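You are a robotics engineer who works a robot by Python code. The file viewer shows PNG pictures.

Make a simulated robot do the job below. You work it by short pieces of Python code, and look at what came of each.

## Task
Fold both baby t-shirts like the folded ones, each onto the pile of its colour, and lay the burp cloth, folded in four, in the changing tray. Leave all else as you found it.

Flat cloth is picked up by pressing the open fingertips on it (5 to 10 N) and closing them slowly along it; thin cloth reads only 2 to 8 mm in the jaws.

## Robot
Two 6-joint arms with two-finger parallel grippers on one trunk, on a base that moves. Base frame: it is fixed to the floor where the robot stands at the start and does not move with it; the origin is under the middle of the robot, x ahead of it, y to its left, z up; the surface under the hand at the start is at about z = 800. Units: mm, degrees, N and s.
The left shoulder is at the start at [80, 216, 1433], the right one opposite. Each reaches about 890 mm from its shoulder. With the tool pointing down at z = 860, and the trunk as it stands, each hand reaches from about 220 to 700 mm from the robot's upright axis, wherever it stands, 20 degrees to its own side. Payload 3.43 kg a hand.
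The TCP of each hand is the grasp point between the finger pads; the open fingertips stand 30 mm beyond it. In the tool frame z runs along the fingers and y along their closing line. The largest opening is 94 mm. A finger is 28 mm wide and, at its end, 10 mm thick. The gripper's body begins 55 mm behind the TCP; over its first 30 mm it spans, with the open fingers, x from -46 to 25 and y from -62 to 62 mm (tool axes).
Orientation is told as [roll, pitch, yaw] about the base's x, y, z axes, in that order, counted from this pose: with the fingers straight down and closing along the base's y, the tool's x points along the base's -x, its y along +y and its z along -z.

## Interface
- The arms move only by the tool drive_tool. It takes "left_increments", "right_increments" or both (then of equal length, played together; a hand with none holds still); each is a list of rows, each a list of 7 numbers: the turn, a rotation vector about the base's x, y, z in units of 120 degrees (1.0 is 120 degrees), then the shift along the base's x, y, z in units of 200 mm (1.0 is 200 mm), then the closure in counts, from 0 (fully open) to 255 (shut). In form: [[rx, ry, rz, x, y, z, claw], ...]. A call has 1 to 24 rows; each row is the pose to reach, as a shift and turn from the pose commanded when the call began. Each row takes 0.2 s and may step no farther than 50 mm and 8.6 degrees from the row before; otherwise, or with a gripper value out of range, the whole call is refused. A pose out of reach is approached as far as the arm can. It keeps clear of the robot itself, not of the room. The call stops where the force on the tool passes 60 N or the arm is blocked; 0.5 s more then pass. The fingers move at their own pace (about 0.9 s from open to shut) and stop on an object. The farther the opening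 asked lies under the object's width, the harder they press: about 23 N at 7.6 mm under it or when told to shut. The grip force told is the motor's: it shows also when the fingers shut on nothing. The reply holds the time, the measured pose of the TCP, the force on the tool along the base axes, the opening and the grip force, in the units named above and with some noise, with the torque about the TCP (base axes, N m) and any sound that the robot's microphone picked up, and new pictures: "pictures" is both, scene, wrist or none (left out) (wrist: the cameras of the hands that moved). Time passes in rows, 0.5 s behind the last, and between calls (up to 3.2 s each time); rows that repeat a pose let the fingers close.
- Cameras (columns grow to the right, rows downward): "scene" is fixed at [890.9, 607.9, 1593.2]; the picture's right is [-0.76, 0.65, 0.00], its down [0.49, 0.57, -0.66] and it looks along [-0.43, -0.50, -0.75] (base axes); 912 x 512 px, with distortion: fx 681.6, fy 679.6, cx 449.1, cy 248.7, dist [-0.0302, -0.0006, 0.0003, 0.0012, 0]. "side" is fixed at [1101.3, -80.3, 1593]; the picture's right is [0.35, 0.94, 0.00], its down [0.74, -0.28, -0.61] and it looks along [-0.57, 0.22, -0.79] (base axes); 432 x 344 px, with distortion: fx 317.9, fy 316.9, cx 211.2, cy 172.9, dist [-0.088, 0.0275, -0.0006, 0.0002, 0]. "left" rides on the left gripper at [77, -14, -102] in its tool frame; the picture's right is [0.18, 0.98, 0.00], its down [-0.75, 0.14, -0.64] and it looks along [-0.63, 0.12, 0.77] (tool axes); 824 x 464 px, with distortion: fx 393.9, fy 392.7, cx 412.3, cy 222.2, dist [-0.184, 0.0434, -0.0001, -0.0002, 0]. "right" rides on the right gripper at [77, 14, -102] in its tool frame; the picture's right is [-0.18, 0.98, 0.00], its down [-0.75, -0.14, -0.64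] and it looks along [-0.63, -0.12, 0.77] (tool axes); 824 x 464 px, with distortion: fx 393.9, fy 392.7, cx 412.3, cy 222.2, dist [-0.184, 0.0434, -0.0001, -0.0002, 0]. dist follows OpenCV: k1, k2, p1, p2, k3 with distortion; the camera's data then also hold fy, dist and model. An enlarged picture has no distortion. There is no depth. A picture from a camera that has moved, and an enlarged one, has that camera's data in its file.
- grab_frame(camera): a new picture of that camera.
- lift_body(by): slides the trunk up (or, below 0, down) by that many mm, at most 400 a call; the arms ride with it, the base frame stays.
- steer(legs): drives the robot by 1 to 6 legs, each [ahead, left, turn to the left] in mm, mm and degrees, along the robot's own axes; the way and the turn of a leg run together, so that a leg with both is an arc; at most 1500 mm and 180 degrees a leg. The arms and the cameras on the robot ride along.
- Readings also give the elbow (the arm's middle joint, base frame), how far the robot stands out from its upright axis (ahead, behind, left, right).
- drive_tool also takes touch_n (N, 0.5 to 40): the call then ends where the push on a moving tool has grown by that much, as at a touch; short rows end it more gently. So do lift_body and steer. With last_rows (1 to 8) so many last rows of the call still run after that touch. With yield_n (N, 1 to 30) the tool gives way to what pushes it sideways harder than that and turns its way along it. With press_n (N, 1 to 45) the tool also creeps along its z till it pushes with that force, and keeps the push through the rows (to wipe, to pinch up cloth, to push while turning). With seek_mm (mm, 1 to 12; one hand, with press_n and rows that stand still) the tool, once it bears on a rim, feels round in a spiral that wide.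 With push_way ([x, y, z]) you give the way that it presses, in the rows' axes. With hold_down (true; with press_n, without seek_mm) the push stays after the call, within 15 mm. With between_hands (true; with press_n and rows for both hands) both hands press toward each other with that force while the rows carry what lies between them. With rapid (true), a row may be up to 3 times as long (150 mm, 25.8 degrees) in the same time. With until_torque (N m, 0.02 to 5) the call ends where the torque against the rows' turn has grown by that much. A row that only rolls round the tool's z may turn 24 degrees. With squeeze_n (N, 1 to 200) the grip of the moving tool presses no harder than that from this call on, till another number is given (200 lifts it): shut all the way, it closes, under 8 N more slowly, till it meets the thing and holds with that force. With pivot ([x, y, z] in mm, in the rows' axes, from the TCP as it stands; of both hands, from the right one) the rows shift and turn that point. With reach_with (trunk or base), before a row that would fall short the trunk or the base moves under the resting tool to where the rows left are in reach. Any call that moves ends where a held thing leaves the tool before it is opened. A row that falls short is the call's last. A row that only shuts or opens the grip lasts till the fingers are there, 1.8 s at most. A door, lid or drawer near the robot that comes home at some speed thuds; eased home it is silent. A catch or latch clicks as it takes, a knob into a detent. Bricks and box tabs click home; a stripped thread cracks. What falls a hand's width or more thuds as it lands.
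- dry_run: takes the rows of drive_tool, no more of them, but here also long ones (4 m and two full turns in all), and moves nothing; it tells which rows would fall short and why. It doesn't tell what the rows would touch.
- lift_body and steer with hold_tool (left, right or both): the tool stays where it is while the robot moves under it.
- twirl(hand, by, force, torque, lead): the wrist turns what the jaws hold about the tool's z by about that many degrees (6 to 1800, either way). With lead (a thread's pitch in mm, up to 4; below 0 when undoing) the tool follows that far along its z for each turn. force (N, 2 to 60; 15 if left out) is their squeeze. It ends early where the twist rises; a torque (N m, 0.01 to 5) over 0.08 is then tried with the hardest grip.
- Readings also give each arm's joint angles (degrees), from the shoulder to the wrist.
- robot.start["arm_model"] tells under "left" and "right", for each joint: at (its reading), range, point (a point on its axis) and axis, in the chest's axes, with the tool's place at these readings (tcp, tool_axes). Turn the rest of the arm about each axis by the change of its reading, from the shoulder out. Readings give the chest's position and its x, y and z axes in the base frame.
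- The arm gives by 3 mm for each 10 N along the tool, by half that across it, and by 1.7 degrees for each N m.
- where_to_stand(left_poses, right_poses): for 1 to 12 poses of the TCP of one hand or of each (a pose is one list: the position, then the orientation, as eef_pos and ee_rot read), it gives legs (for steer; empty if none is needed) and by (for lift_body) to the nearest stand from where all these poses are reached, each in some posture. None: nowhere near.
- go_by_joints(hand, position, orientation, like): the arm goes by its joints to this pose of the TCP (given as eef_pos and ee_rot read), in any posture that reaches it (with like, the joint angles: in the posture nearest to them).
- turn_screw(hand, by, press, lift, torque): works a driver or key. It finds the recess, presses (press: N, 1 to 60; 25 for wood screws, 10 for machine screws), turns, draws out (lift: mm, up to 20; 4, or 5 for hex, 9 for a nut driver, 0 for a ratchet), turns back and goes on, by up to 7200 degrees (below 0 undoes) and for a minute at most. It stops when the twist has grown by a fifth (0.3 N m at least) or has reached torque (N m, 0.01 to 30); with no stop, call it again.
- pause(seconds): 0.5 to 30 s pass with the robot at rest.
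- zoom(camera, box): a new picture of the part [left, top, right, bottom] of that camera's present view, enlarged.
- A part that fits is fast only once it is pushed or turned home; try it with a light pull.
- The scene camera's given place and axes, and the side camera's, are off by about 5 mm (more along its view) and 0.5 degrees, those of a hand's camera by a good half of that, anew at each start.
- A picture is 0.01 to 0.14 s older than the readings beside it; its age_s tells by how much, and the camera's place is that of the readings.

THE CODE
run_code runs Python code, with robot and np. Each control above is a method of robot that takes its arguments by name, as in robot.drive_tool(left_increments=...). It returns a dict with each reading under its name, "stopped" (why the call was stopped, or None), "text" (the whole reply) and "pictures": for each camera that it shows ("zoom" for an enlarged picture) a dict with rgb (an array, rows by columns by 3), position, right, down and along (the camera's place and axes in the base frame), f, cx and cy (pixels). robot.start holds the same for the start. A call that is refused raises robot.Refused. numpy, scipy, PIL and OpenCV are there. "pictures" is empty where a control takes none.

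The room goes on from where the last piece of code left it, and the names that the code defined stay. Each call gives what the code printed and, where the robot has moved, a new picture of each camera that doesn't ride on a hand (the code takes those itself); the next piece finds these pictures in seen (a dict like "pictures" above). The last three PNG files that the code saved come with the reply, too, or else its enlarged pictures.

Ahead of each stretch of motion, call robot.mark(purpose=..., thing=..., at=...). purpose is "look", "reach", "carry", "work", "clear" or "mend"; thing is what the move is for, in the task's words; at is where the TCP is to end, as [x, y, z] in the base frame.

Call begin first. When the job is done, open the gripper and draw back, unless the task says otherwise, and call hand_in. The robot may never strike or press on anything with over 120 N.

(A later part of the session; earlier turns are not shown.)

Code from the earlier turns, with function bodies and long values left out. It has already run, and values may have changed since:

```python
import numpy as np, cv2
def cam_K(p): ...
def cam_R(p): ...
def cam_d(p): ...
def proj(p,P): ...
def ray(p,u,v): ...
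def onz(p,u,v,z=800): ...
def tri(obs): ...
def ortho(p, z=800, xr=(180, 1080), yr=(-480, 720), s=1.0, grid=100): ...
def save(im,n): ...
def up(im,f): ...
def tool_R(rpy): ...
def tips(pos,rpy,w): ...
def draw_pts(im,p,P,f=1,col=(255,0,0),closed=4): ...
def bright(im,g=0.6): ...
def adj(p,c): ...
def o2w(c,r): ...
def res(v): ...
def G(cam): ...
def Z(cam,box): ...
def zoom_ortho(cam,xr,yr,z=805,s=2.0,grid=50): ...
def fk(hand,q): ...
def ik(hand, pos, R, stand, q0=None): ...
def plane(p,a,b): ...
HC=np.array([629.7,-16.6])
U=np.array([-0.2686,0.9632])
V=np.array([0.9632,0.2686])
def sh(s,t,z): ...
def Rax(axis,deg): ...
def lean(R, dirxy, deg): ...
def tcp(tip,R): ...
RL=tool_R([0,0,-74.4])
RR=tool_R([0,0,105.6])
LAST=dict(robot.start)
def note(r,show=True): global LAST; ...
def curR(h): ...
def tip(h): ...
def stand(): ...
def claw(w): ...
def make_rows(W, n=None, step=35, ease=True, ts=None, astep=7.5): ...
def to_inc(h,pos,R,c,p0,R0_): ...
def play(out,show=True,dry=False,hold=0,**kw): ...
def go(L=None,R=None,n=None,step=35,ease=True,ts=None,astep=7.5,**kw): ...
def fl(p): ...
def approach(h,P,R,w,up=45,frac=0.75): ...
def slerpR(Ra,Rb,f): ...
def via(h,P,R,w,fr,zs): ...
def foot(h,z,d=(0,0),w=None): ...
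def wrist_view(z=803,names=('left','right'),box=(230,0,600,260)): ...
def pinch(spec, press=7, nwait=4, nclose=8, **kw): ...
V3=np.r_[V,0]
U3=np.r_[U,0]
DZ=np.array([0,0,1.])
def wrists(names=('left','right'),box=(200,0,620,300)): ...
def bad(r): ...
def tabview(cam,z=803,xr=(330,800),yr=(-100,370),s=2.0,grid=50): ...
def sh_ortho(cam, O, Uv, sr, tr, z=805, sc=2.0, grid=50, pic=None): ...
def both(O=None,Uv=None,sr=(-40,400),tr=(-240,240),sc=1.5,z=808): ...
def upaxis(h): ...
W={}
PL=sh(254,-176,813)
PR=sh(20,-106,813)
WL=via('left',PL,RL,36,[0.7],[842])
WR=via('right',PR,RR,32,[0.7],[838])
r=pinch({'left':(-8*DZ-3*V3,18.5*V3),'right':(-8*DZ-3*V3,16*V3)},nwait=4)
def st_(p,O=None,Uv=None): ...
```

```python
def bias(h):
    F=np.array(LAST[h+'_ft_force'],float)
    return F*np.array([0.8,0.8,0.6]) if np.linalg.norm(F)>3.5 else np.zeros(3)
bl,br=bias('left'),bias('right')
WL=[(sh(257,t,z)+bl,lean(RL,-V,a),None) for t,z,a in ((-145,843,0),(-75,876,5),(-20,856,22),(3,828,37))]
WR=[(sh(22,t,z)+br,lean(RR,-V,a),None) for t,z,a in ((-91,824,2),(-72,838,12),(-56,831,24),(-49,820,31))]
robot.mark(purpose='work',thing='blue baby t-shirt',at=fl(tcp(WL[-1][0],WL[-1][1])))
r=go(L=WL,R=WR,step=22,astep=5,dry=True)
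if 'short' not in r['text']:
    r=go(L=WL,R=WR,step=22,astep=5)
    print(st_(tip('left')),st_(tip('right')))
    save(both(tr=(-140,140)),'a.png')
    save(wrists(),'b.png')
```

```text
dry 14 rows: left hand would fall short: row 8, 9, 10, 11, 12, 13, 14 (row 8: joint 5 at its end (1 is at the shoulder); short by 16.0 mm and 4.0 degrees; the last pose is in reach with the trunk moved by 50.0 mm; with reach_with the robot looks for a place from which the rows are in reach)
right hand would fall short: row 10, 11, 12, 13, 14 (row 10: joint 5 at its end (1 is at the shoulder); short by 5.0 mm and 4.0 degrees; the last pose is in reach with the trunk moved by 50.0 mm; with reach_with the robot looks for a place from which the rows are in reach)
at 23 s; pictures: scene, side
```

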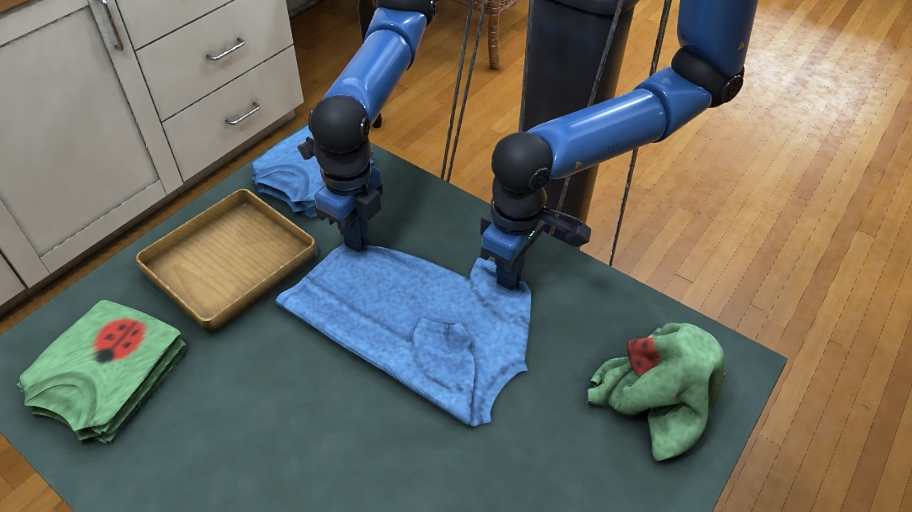

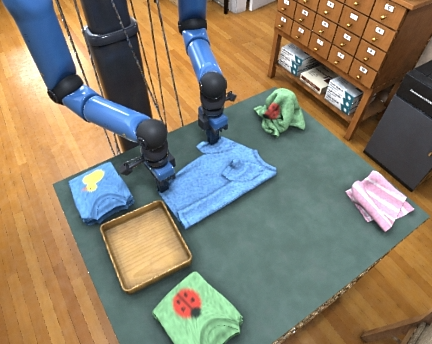

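```python
def check(out,stnd=None,verbose=False):
    s=stnd or stand(); res={}
    for h,(p,R,c) in out.items():
        q=np.array(LAST[h+'_joint angles'],float); Q=[];E=[];EL=[]
        for i in range(len(p)):
            q,e,el=ik(h,p[i],R[i].as_matrix(),s,q); Q.append(q);E.append(e);EL.append(el)
        Q=np.array(Q); res[h]=Q
        print(h,'err',np.round(max(E),1),'min',Q.min(0).round(0),'max',Q.max(0).round(0),'elbow z',np.min(np.array(EL)[:,2]).round(0))
        if verbose: print(np.c_[Q,E].round(0))
    return res
def pose_ok(h,P,R,s,q0=None):
    q,e,el=ik(h,tcp(P,R),R,s,q0); return q.round(0),round(e,1)
s2=(*stand()[:3],1430)
for h,Rb,pts in (('left',RL,[(257,-75,876,5),(257,-75,876,8),(257,-20,856,20),(257,3,828,30),(257,3,828,35),(257,50,845,25)]),('right',RR,[(22,-72,838,12),(22,-56,831,24),(22,-49,820,30),(22,-49,820,34),(22,0,828,28)])):
    for s_,t,z,a in pts: print(h,(t,z,a),*pose_ok(h,sh(s_,t,z),lean(Rb,-V,a),stand()),*pose_ok(h,sh(s_,t,z),lean(Rb,-V,a),s2))
```

```text
left (-75, 876, 5) [ -14.   -4.    0.  112.    2. -113.  -73.] 0.0 [ -14.   -5.    0.  109.    1. -109.  -73.] 0.0
left (-75, 876, 8) [ -14.   -3.    0.  110.    2. -115.  -74.] 2.8 [ -14.   -3.    0.  107.    2. -112.  -74.] 0.0
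left (-20, 856, 20) [ -10.   12.    0.   86.    5. -115.  -77.] 14.1 [ -10.   13.    0.   82.    4. -115.  -77.] 0.0
left (3, 828, 30) [  -9.   24.    0.   61.    6. -115.  -78.] 0.4 [  -9.   25.    0.   56.    6. -110.  -79.] 0.0
left (3, 828, 35) [  -8.   29.    0.   52.    6. -115.  -79.] 1.3 [  -8.   30.    0.   45.    6. -110.  -80.] 0.0
left (50, 845, 25) [  -8.   29.    0.   58.    5. -112.  -79.] 0.0 [  -8.   30.    0.   53.    4. -107.  -80.] 0.0
right (-72, 838, 12) [ -18.    3.    0.   98.    4. -112.  -73.] 0.0 [ -18.    3.    0.   94.    4. -108.  -73.] 0.0
right (-56, 831, 24) [ -16.   12.    0.   81.    6. -115.  -74.] 7.5 [ -16.   13.    0.   77.    6. -113.  -75.] 0.0
right (-49, 820, 30) [ -15.   18.    0.   69.    7. -115.  -75.] 6.6 [ -15.   19.    0.   64.    7. -112.  -76.] 0.0
right (-49, 820, 34) [ -15.   21.    0.   61.    8. -115.  -76.] 10.3 [ -15.   22.    0.   58.    8. -113.  -76.] 0.0
right (0, 828, 28) [ -14.   25.    0.   60.    6. -113.  -77.] 0.0 [ -14.   26.    0.   54.    6. -108.  -77.] 0.0
at 23 s; pictures: none, as the robot has not moved
```

```python
robot.mark(purpose='work',thing='blue baby t-shirt',at=fl(tcp(sh(257,3,828),lean(RL,-V,32))))
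r=note(robot.lift_body(by=22))
WL=[(sh(257,t,z),lean(RL,-V,a),None) for t,z,a in ((-138,852,0),(-75,874,5),(-20,852,16),(3,828,32))]
WR=[(sh(22,t,z),lean(RR,-V,a),None) for t,z,a in ((-88,829,2),(-72,836,11),(-57,829,20),(-49,819,27))]
r=go(L=WL,R=WR,step=22,astep=5,dry=True)
if 'short' not in r['text']:
    r=go(L=WL,R=WR,step=22,astep=5)
    print(st_(tip('left')),st_(tip('right')))
    save(both(tr=(-140,140)),'a.png')
    save(wrists(),'b.png')
```

```text
t 24.2 stopped: None
  left tip [407.  188.1 820.7] rot [0.0, 0.1, -74.5] F [0.0, 0.1, 1.1] w 4.0 g 22.9
  right tip [533.7 -20.4 821.4] rot [0.3, 0.0, 105.8] F [-0.1, 0.3, 0.5] w 3.7 g 23.1
dry 13 rows: every row is in reach
t 27.3 stopped: None
  left tip [563.1 231.5 829.8] rot [-32.1, -0.1, -74.2] F [-0.3, -0.4, -0.6] w 3.7 g 22.9
  right tip [577.6  -9.2 820.5] rot [26.9, 0.2, 105.2] F [-0.5, 0.0, -0.3] w 3.7 g 22.8
  | left joints allow a turn about the tool's z of: [90.0, -250.0] | right joints allow a turn about the tool's z of: [240.0, -90.0]
[256.88211112   2.4684627 ] [ 21.06765275 -48.18288491]
at 28 s; pictures: scene, side, a.png, b.png
```

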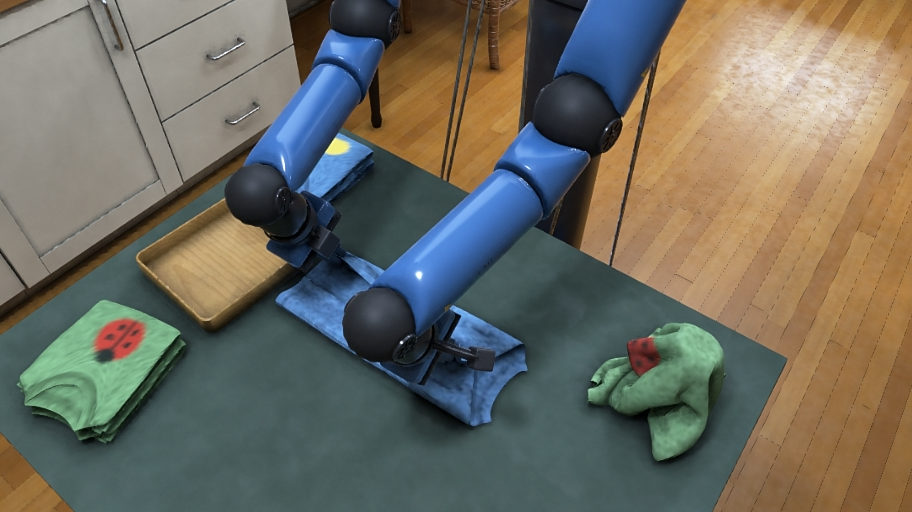

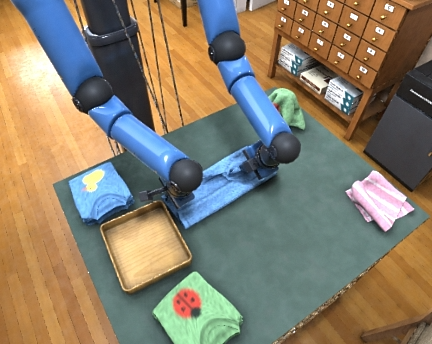

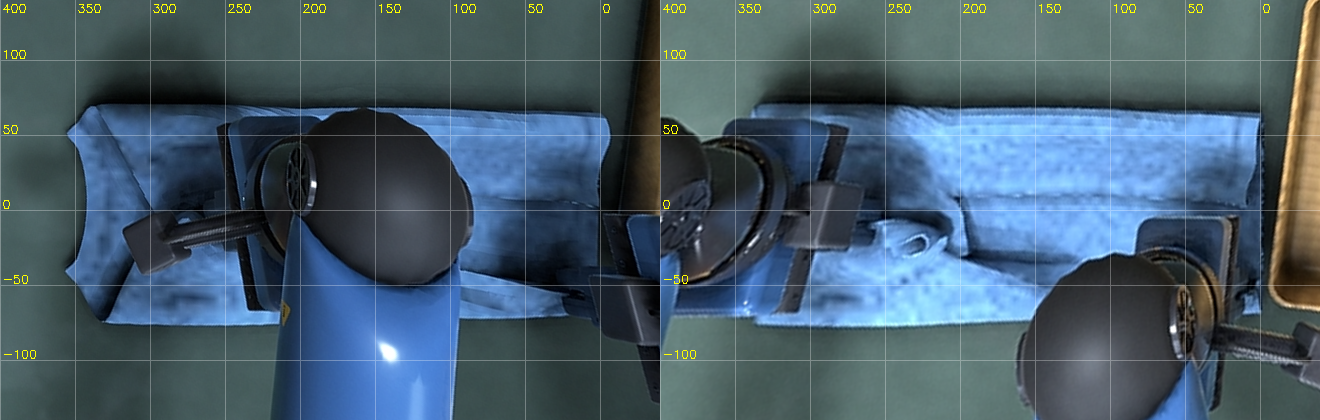

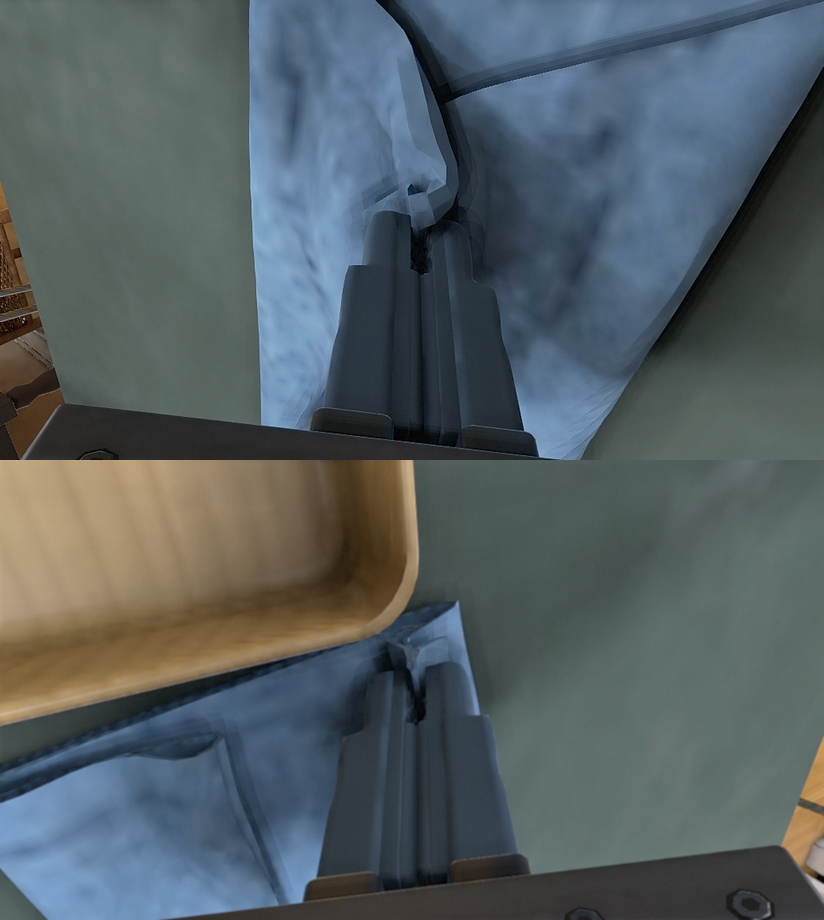

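```python
WL=[(sh(257,8,830),None,20),(sh(257,30,833),lean(RL,-V,30),24),(sh(258,58,842),lean(RL,-V,20),28),(sh(285,60,885),lean(RL,-V,2),32),(sh(385,10,915),RL,36)]
WR=[(sh(22,-45,821),None,18),(sh(22,-26,823),lean(RR,-V,27),20),(sh(22,2,828),lean(RR,-V,20),24),(sh(30,10,865),lean(RR,-V,4),34),(sh(60,-10,895),Rax([0,0,1],-25)@RR,50)]
robot.mark(purpose='clear',thing='blue baby t-shirt',at=fl(sh(385,10,945)))
kw=dict(ts=[3,2,2,2.5,4],n=14,ease=False)
r=go(L=WL,R=WR,dry=True,**kw)
if 'short' not in r['text']:
    r=go(L=WL,R=WR,**kw)
    save(both(tr=(-140,140)),'a.png')
    save(np.vstack([bright(G(h)['rgb'],0.7) for h in ('left','right')]),'b.png')
```

```text
dry 14 rows: every row is in reach
t 31.7 stopped: None
  left tip [534.6 355.6 914.1] rot [-0.2, -0.1, -74.4] F [-0.1, -0.7, 0.3] w 35.9 g 0.1
  right tip [602.4  40.  893.8] rot [-0.1, -0.4, 80.8] F [-0.3, -0.4, -0.4] w 49.9 g 0.0
  | left joints allow a turn about the tool's z of: [70.0, -260.0] | right joints allow a turn about the tool's z of: [210.0, -120.0]
at 32 s; pictures: scene, side, a.png, b.png
```

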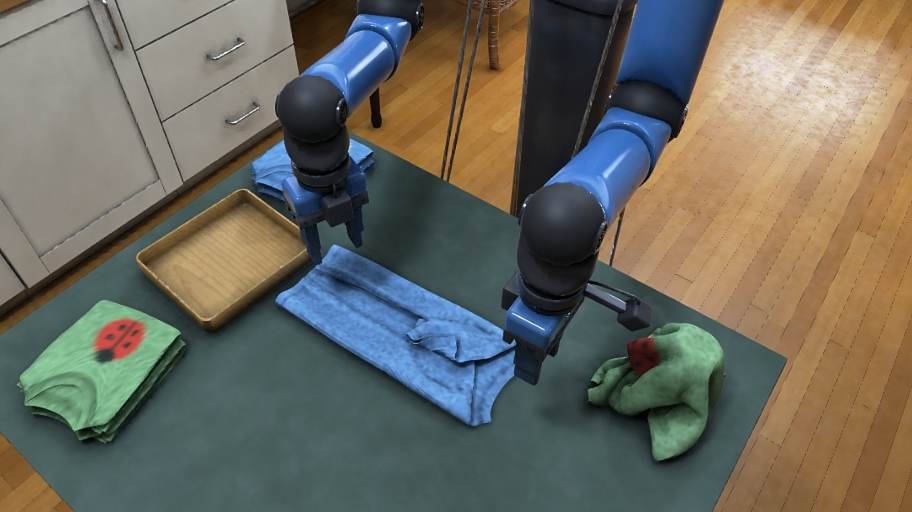

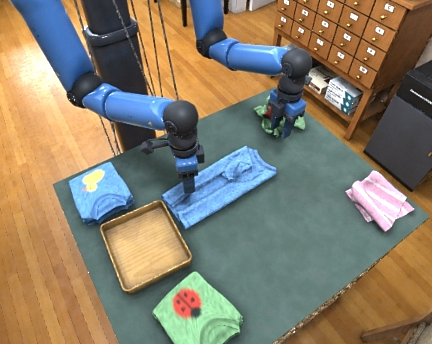

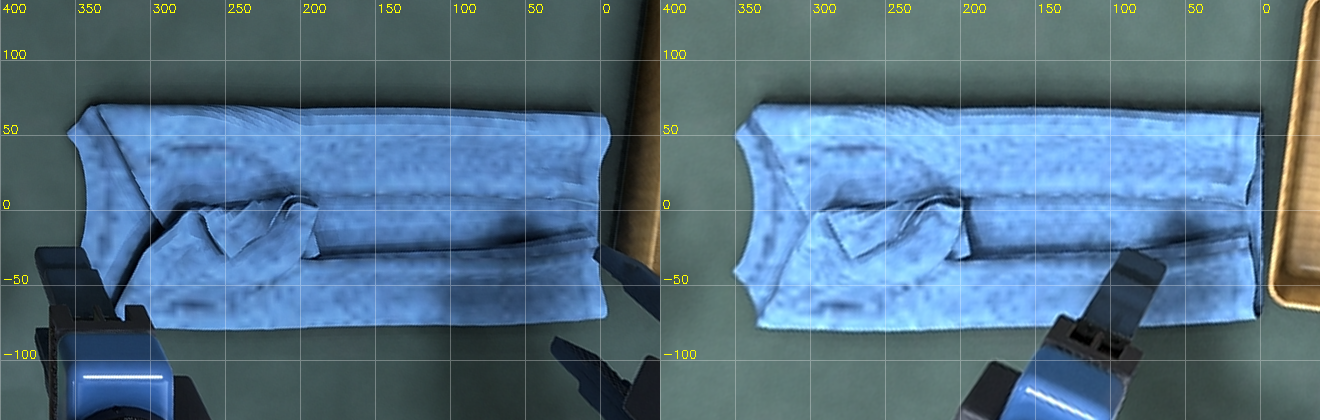

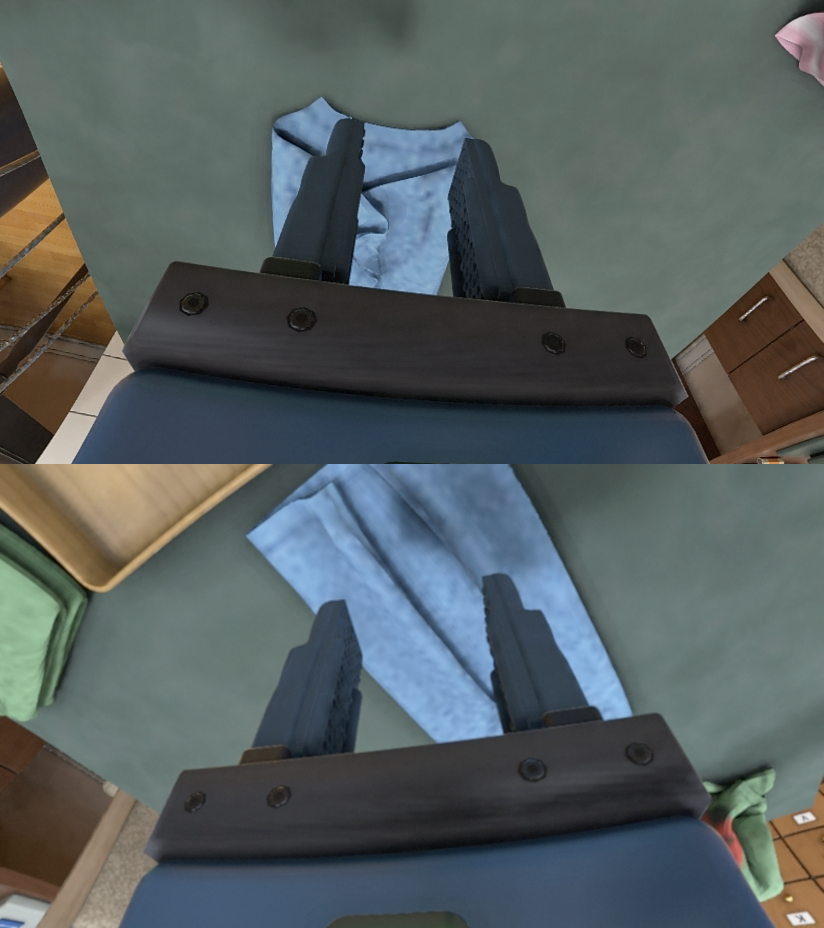

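```python
save(Z('scene',[380,295,532,381])['rgb'],'a.png')
save(up(Z('side',[205,140,282,200])['rgb'],2),'b.png')
save(Z('left',[250,80,490,300])['rgb'],'c.png')
```

```text
at 32 s; pictures: a.png, b.png, c.png
```

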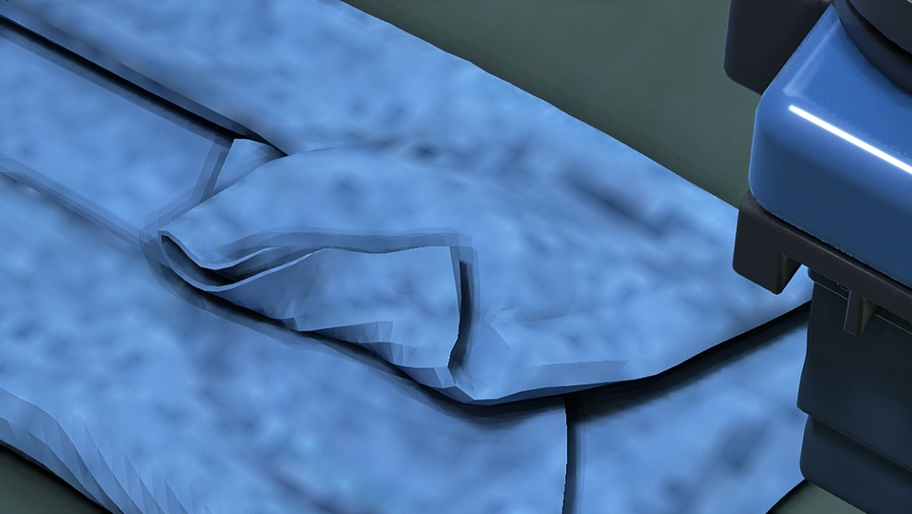

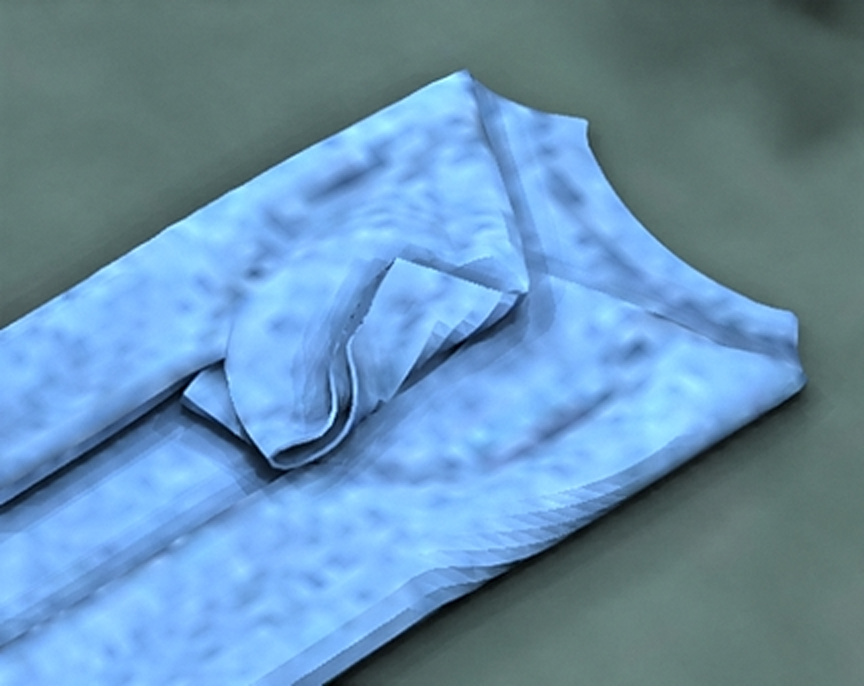

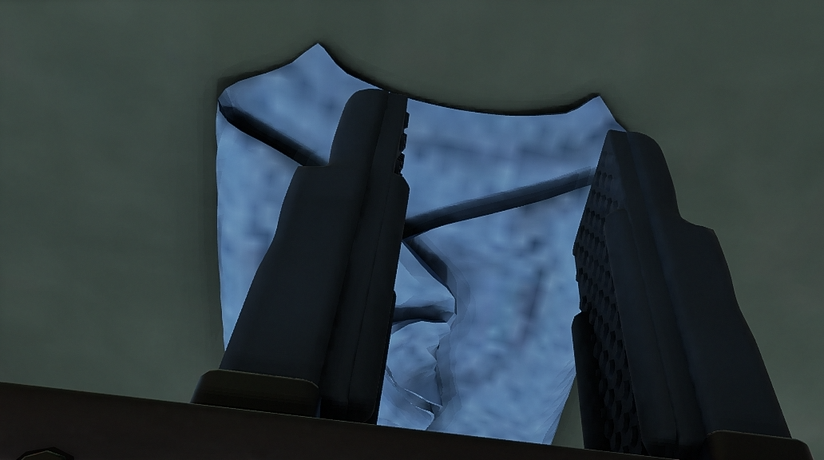

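```python
pa=Z('scene',[380,295,532,381]); pb=Z('side',[205,140,282,200])
for nm,a,b in (('tip',(450,247),(397,259)),('foldcorner',(452,385),(520,293)),('cuff low',(162,235),(275,466)),('far sleeve corner',(235,141),(184,405)),('seam cross',(567,398),(530,272))):
    X,e=tri([(pa,*a),(pb,b[0]/2-0.25,b[1]/2-0.25)]); print(nm,st_(X).round(1),X[2].round(1),np.round(e,1))
```

```text
tip [257.  -15.8] 834.5 [0.4 0.4]
foldcorner [277.   13.4] 833.7 [0.1 0.1]
cuff low [194.2   9.9] 817.8 [1.4 1.4]
far sleeve corner [190.  -24.8] 811.5 [1.3 1.3]
seam cross [295.2  -3.4] 817.3 [3.1 3.1]
at 32 s; pictures: 125_zoom.png, 126_zoom.png
```

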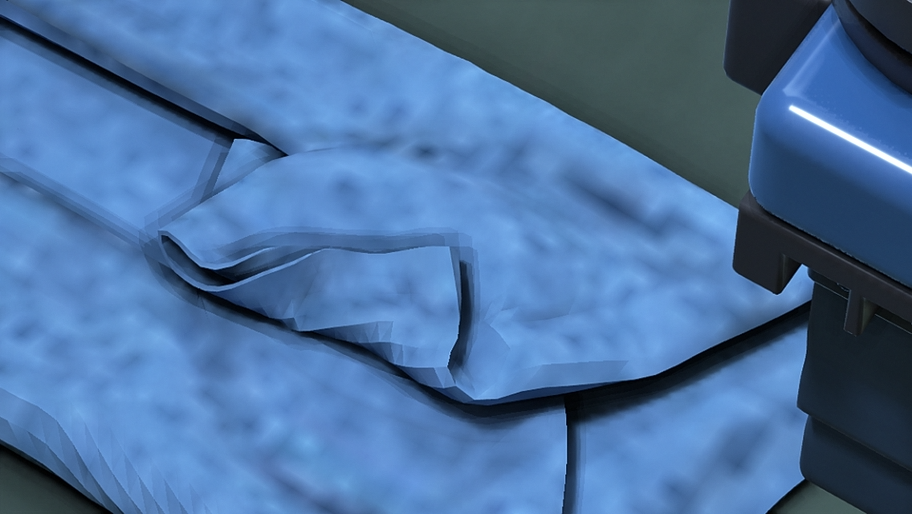

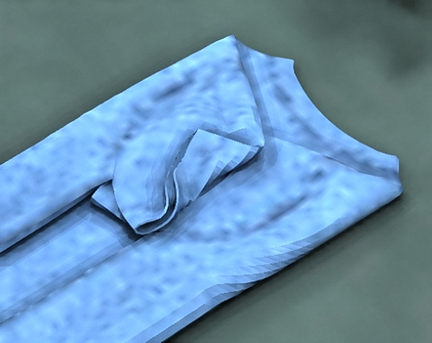

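```python
RS=tool_R([0,0,15.6])
WL=[(sh(290,-45,865),RL,4),(sh(254,-52,830),RL,2),(sh(252,-32,822),RL,2),(sh(250,10,821),RL,2),(sh(250,56,820),RL,2),(sh(235,62,850),RL,6),(sh(170,35,885),Rax([0,0,1],30)@RL,20)]
p0=tip('right'); PW=np.array([480,-150,915.])
WR=[(p0+(PW-p0)*f+DZ*10*np.sin(np.pi*f),slerpR(curR('right'),RS,f),50) for f in (0.3,0.55,0.7,0.85,0.95,1,1)]
robot.mark(purpose='mend',thing='sleeve of the blue baby t-shirt',at=fl(sh(250,56,850)))
kw=dict(ts=[4,2.2,1.8,3,3,1.8,4.2],n=20,ease=False)
r=go(L=WL,R=WR,dry=True,**kw)
if 'short' not in r['text']:
    r=go(L=WL,R=WR,**kw)
    save(both(tr=(-140,140)),'a.png')
    save(Z('scene',[380,295,532,381])['rgb'],'b.png')
    save(np.vstack([bright(G(h)['rgb'],0.7) for h in ('left','right')]),'c.png')
```

```text
dry 20 rows: every row is in reach
t 36.2 stopped: None
  left tip [617.8 157.4 885.4] rot [0.3, 0.3, -44.5] F [-0.1, -0.4, 0.1] w 20.3 g 0.0
  right tip [ 481.4 -151.   915.6] rot [0.1, -0.1, 15.6] F [0.1, 0.3, 0.2] w 49.9 g 0.0
  | left joints allow a turn about the tool's z of: [130.0, -200.0] | right joints allow a turn about the tool's z of: [170.0, -170.0]
at 36 s; pictures: scene, side, a.png, b.png, c.png
```

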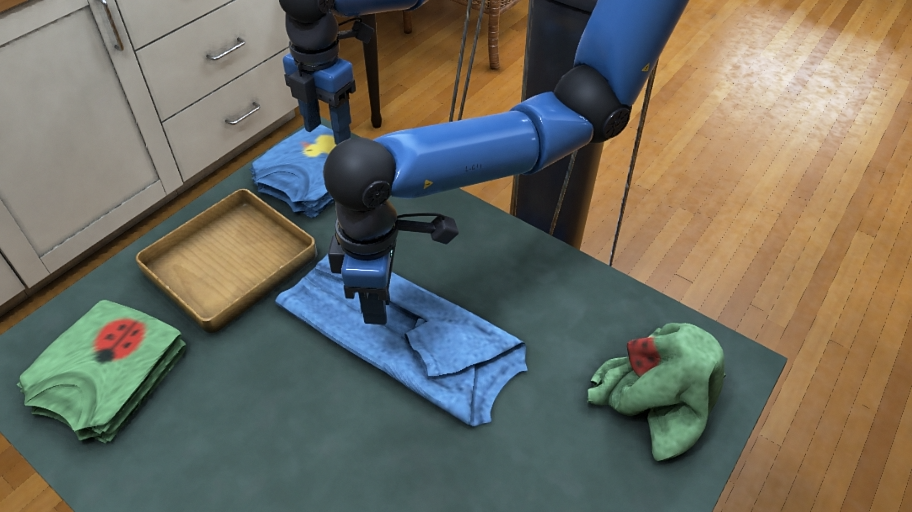

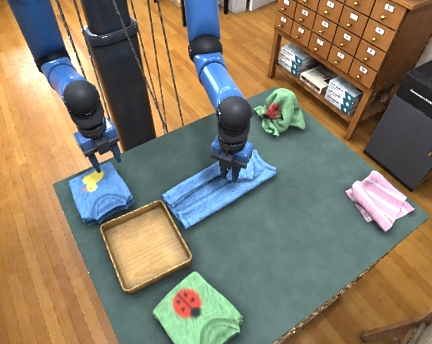

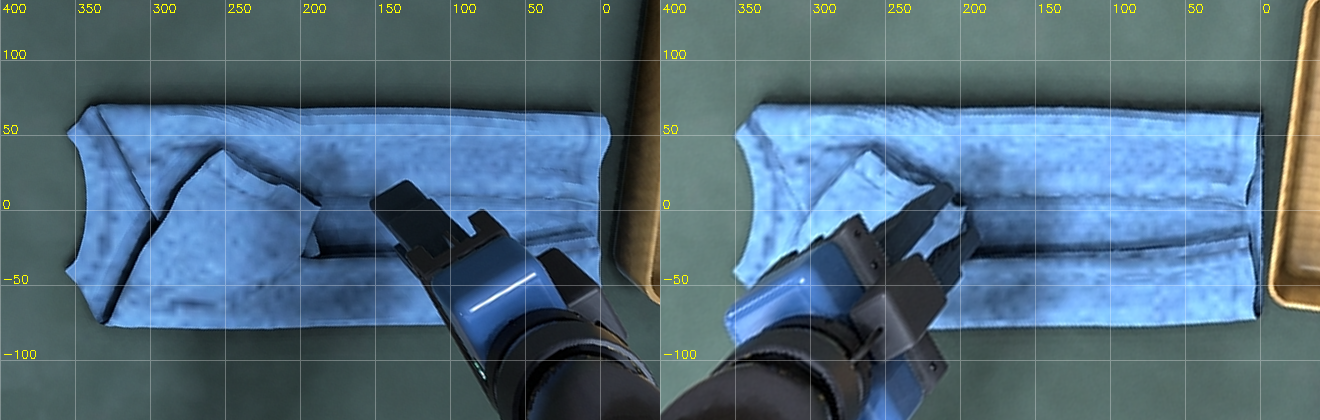

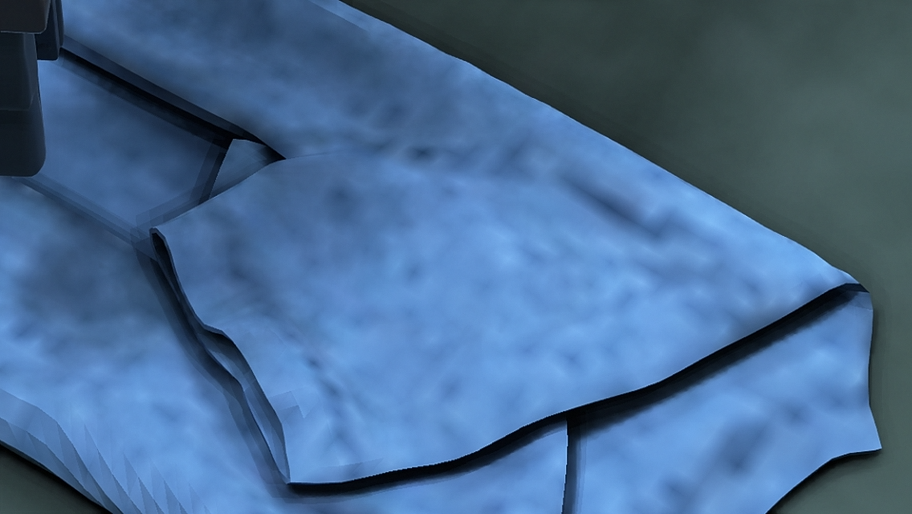

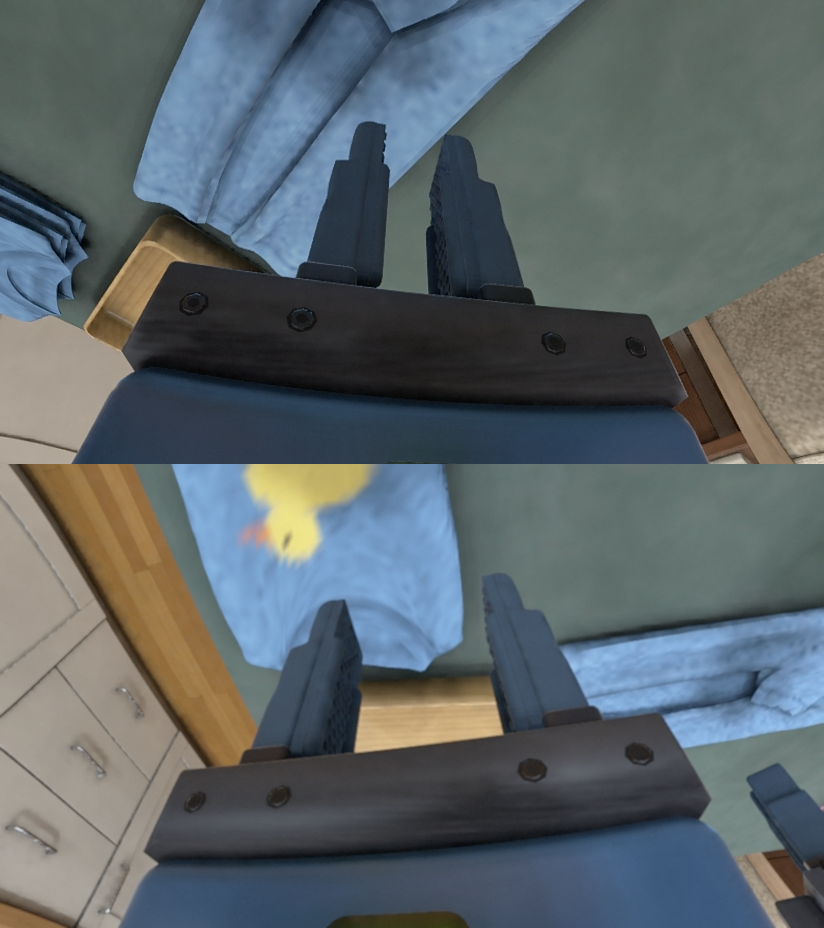

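```python
P=sh(28,-5,826)
WL=via('left',P,RS,30,[0.8],[862])
robot.mark(purpose='reach',thing='hem of the blue baby t-shirt',at=fl(sh(43,-5,836)))
for s_,z,a in ((60,850,5),(110,900,15),(180,918,30),(250,895,45),(302,838,60),(360,850,55)):
    print((s_,z,a),*pose_ok('left',sh(s_,-4,z),lean(RS,-U,a),stand()))
r=go(L=WL,dry=True)
if 'short' not in r['text']:
    r=go(L=WL)
    save(wrist_view(z=810,names=('left',),box=(200,0,620,300)),'a.png')
```

```text
(60, 850, 5) [-34.  15.   0.  80.   4. -93.  37.] 0.0
(110, 900, 15) [-24.   8.   0.  98.  14. -99.  29.] 0.0
(180, 918, 30) [  -6.    2.    0.  104.   30. -100.   15.] 0.0
(250, 895, 45) [  13.    2.    0.   93.   45. -101.   -4.] 0.0
(302, 838, 60) [  25.   10.    0.   63.   54. -101.  -26.] 0.0
(360, 850, 55) [  31.   12.    0.   66.   48. -106.  -27.] 0.0
dry 10 rows: every row is in reach
t 39.0 stopped: None
  left tip [620.3  10.3 825.2] rot [-0.3, -0.1, 15.8] F [0.0, 0.2, -0.5] w 30.5 g 0.0
  right tip [ 481.6 -150.9  915.6] rot [0.1, -0.1, 15.6] F [-0.3, -1.2, -0.2] w 49.9 g 0.1
  | left joints allow a turn about the tool's z of: [210.0, -130.0]
at 39 s; pictures: scene, side, a.png
```

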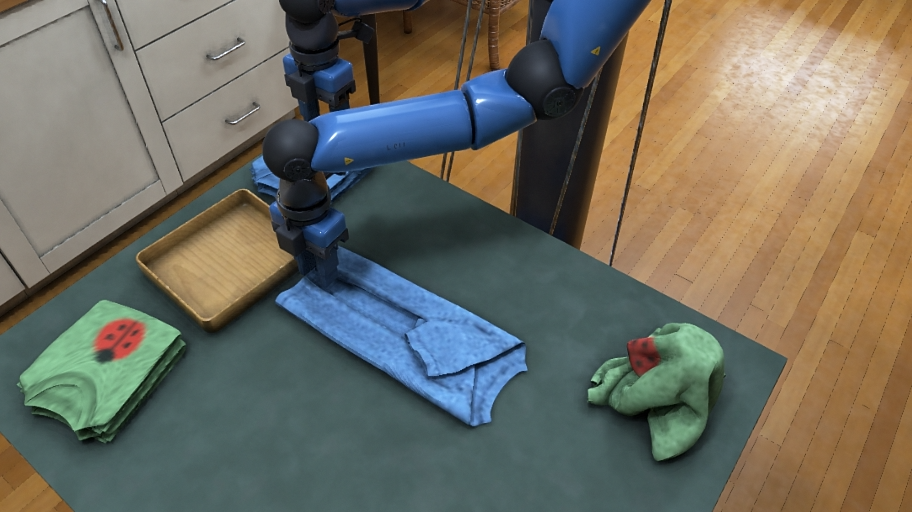

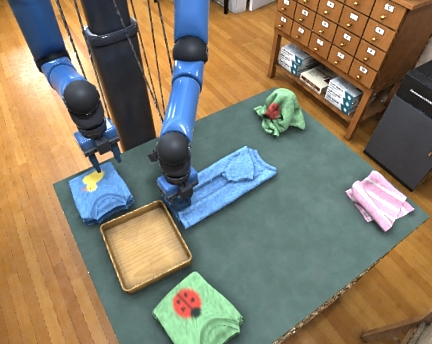

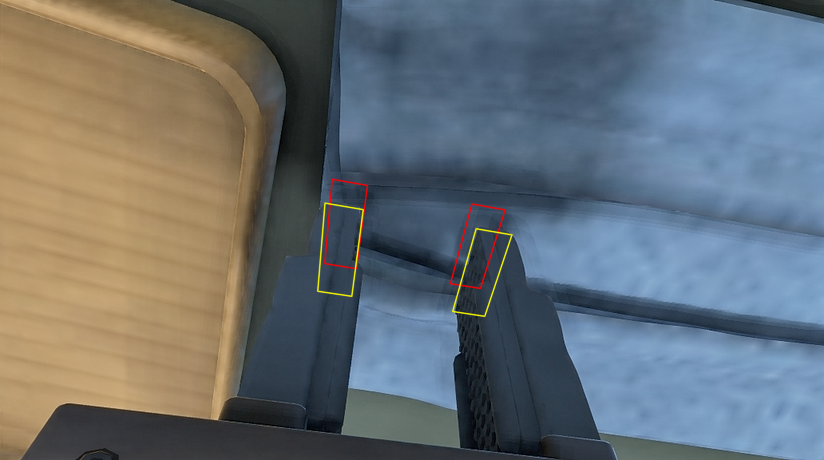

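```python
r=pinch({'left':(-16*DZ-4*V3+1*U3,15*U3)},nwait=4)
print(st_(tip('left')))
save(wrists(('left',)),'a.png'); save(both(tr=(-140,140)),'b.png')
```

```text
t 42.1 stopped: None
  left tip [611.5  21.5 802.9] rot [-0.7, 0.1, 15.6] F [-0.4, -2.9, 9.1] w 3.2 g 9.5
  right tip [ 481.2 -151.2  915.8] rot [0.1, -0.2, 15.6] F [-0.2, -0.3, -0.8] w 49.9 g 0.0
  | left joints allow a turn about the tool's z of: [210.0, -130.0]
[41.60521163 -7.24137674]
at 42 s; pictures: scene, side, a.png, b.png
```

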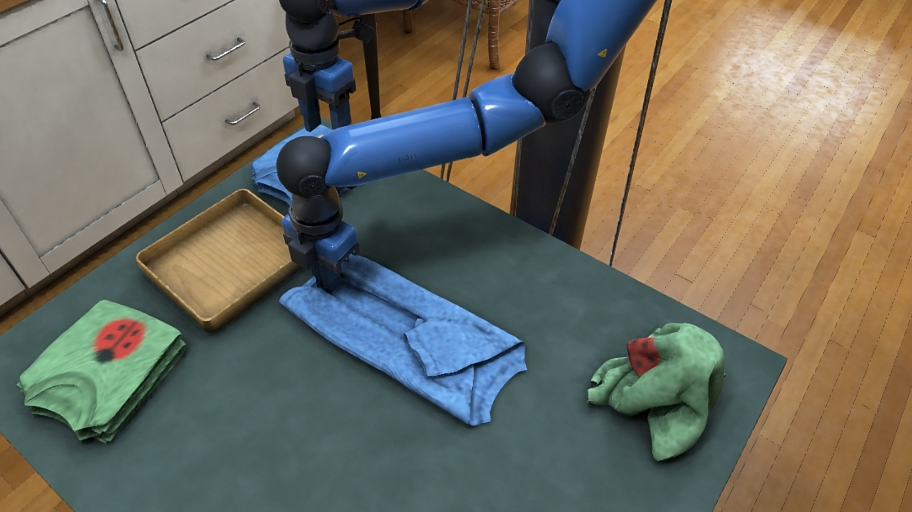

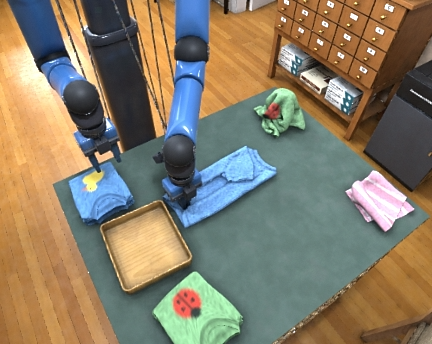

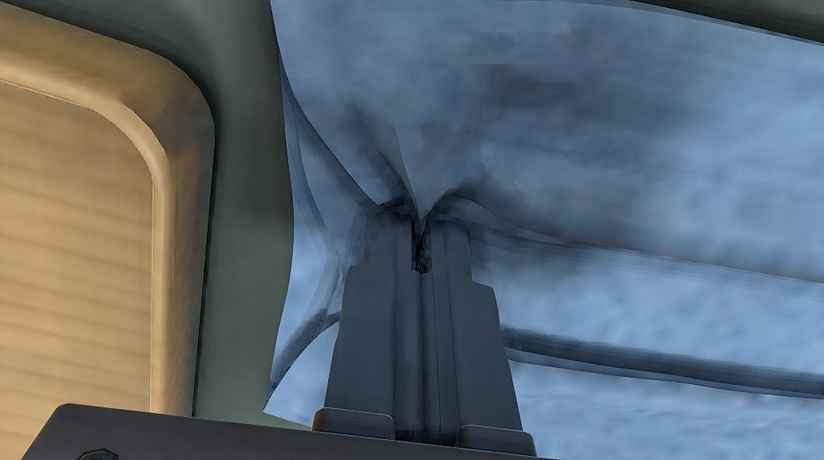

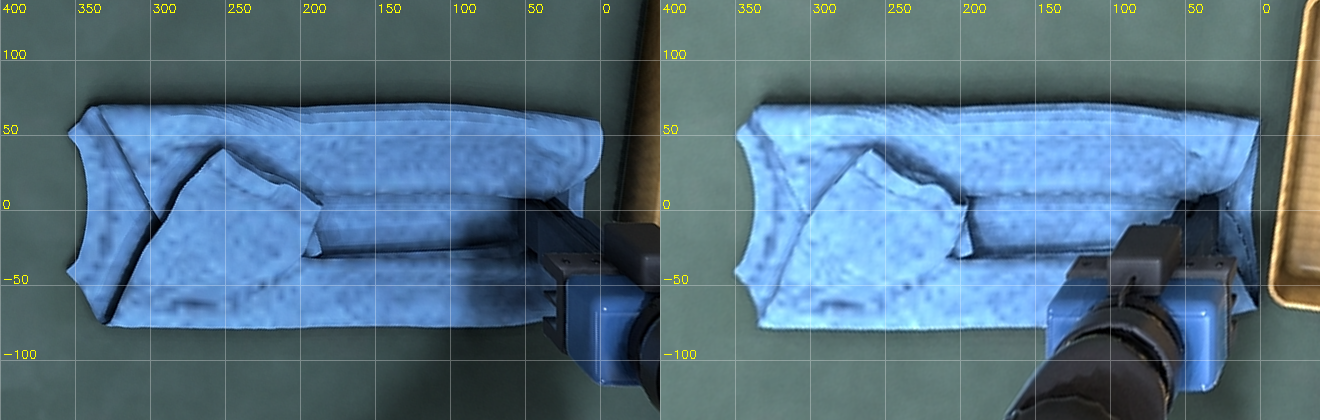

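```python
robot.mark(purpose='work',thing='blue baby t-shirt',at=fl(tcp(sh(302,-6,838),lean(RS,-U,60))))
b=bias('left')
WL=[(sh(s_,-7,z)+b,lean(RS,-U,a),None) for s_,z,a in ((58,848,4),(108,898,15),(170,917,28))]
r=go(L=WL,step=24,astep=5,dry=True)
if 'short' not in r['text']:
    r=go(L=WL,step=24,astep=5)
    save(Z('scene',[250,200,554,430])['rgb'],'a.png'); save(up(Z('side',[150,125,290,236])['rgb'],2),'b.png')
    save(np.vstack([bright(G(h)['rgb'],0.7) for h in ('left','right')]),'c.png')
```

```text
dry 10 rows: every row is in reach
t 44.5 stopped: None
  left tip [577.8 145.7 918.4] rot [-27.7, -0.3, 15.7] F [0.3, 0.3, -0.6] w 3.0 g 9.1
  right tip [ 481.6 -150.7  915.8] rot [0.0, -0.1, 15.6] F [-0.1, 0.0, -0.3] w 49.9 g 0.0
  | left joints allow a turn about the tool's z of: [190.0, -150.0]
at 46 s; pictures: scene, side, a.png, b.png, c.png
```

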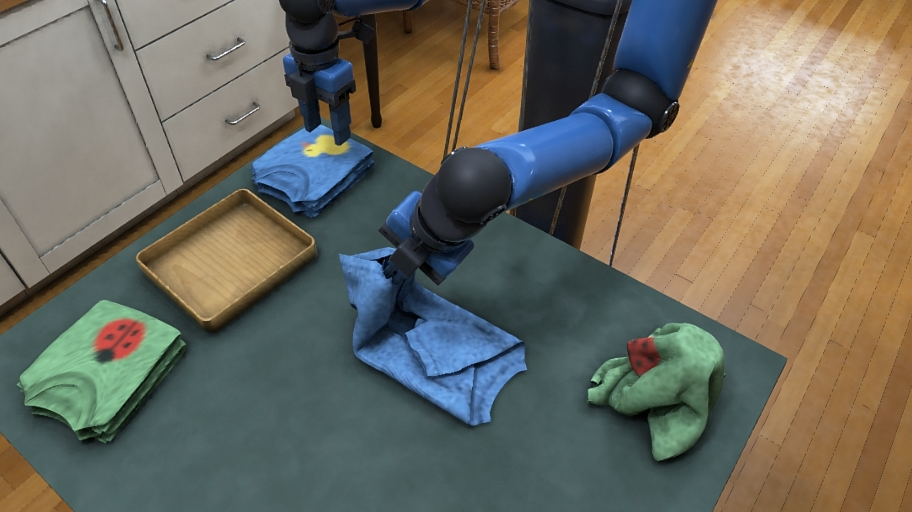

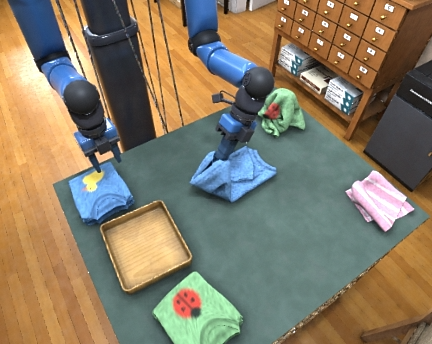

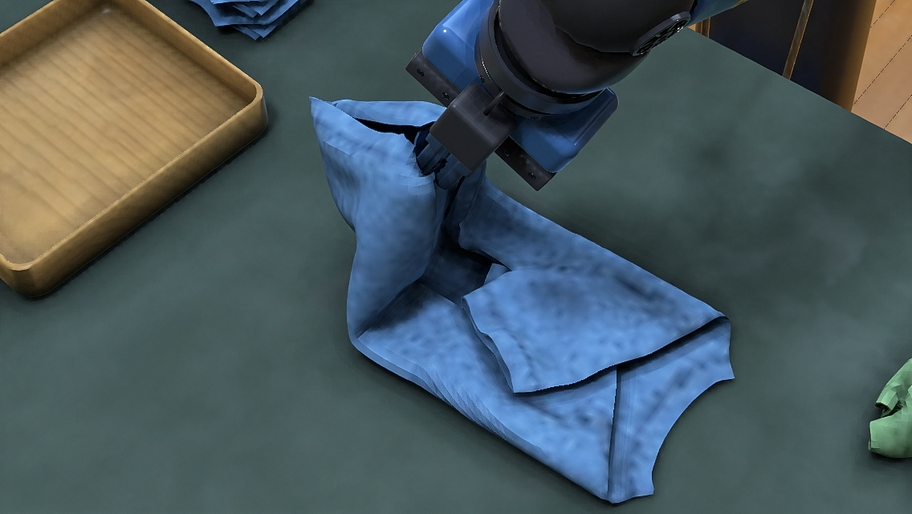

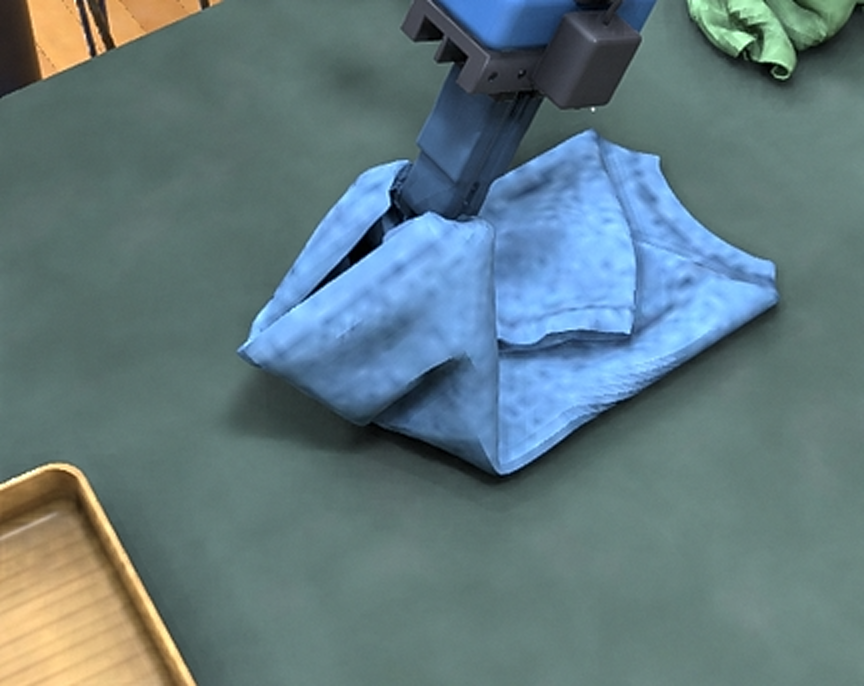

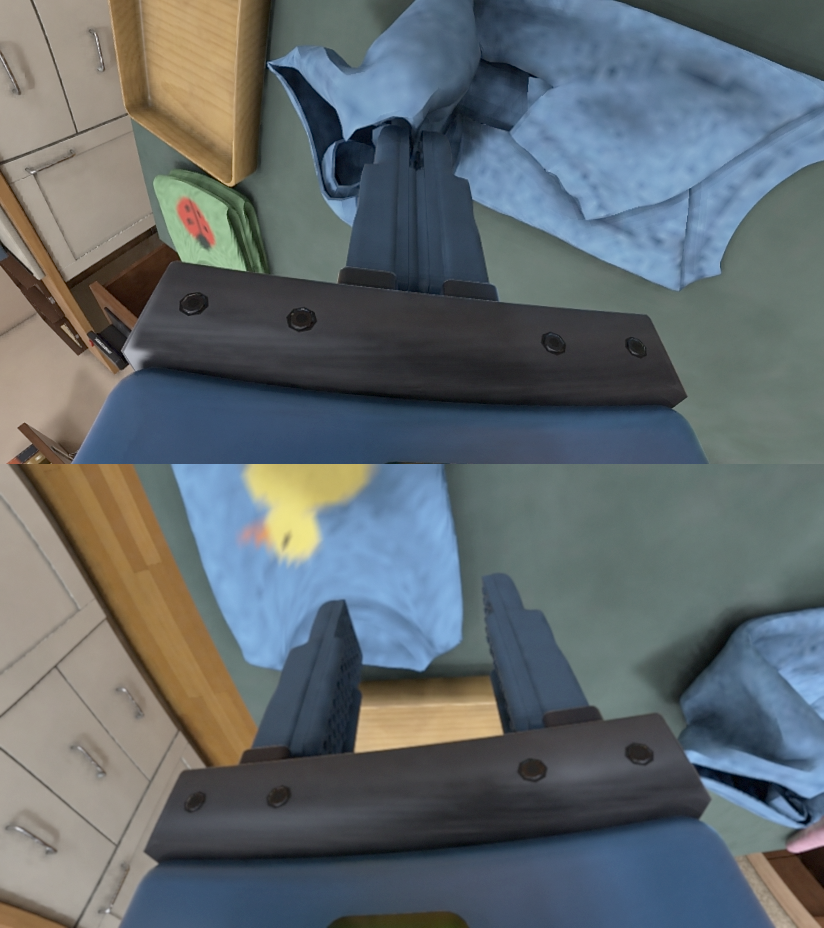

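```python
WL=[(sh(s_,-6,z),lean(RS,-U,a),None) for s_,z,a in ((245,898,44),(290,858,55),(304,838,60))]
r=go(L=WL,step=28,astep=6,dry=True)
if 'short' not in r['text']:
    r=go(L=WL,step=28,astep=6)
    save(Z('scene',[290,240,594,440])['rgb'],'a.png'); save(up(Z('side',[180,120,300,215])['rgb'],2),'b.png')
    save(np.vstack([bright(G(h)['rgb'],0.7) for h in ('left','right')]),'c.png')
```

```text
dry 8 rows: every row is in reach
t 48.0 stopped: None
  left tip [543.3 273.9 838.3] rot [-59.7, 0.0, 15.6] F [-0.9, 0.1, 0.8] w 3.0 g 9.0
  right tip [ 481.4 -151.   915.7] rot [0.1, -0.2, 15.6] F [0.3, -0.6, 0.2] w 49.9 g 0.0
  | left joints allow a turn about the tool's z of: [140.0, -190.0]
at 48 s; pictures: scene, side, a.png, b.png, c.png
```

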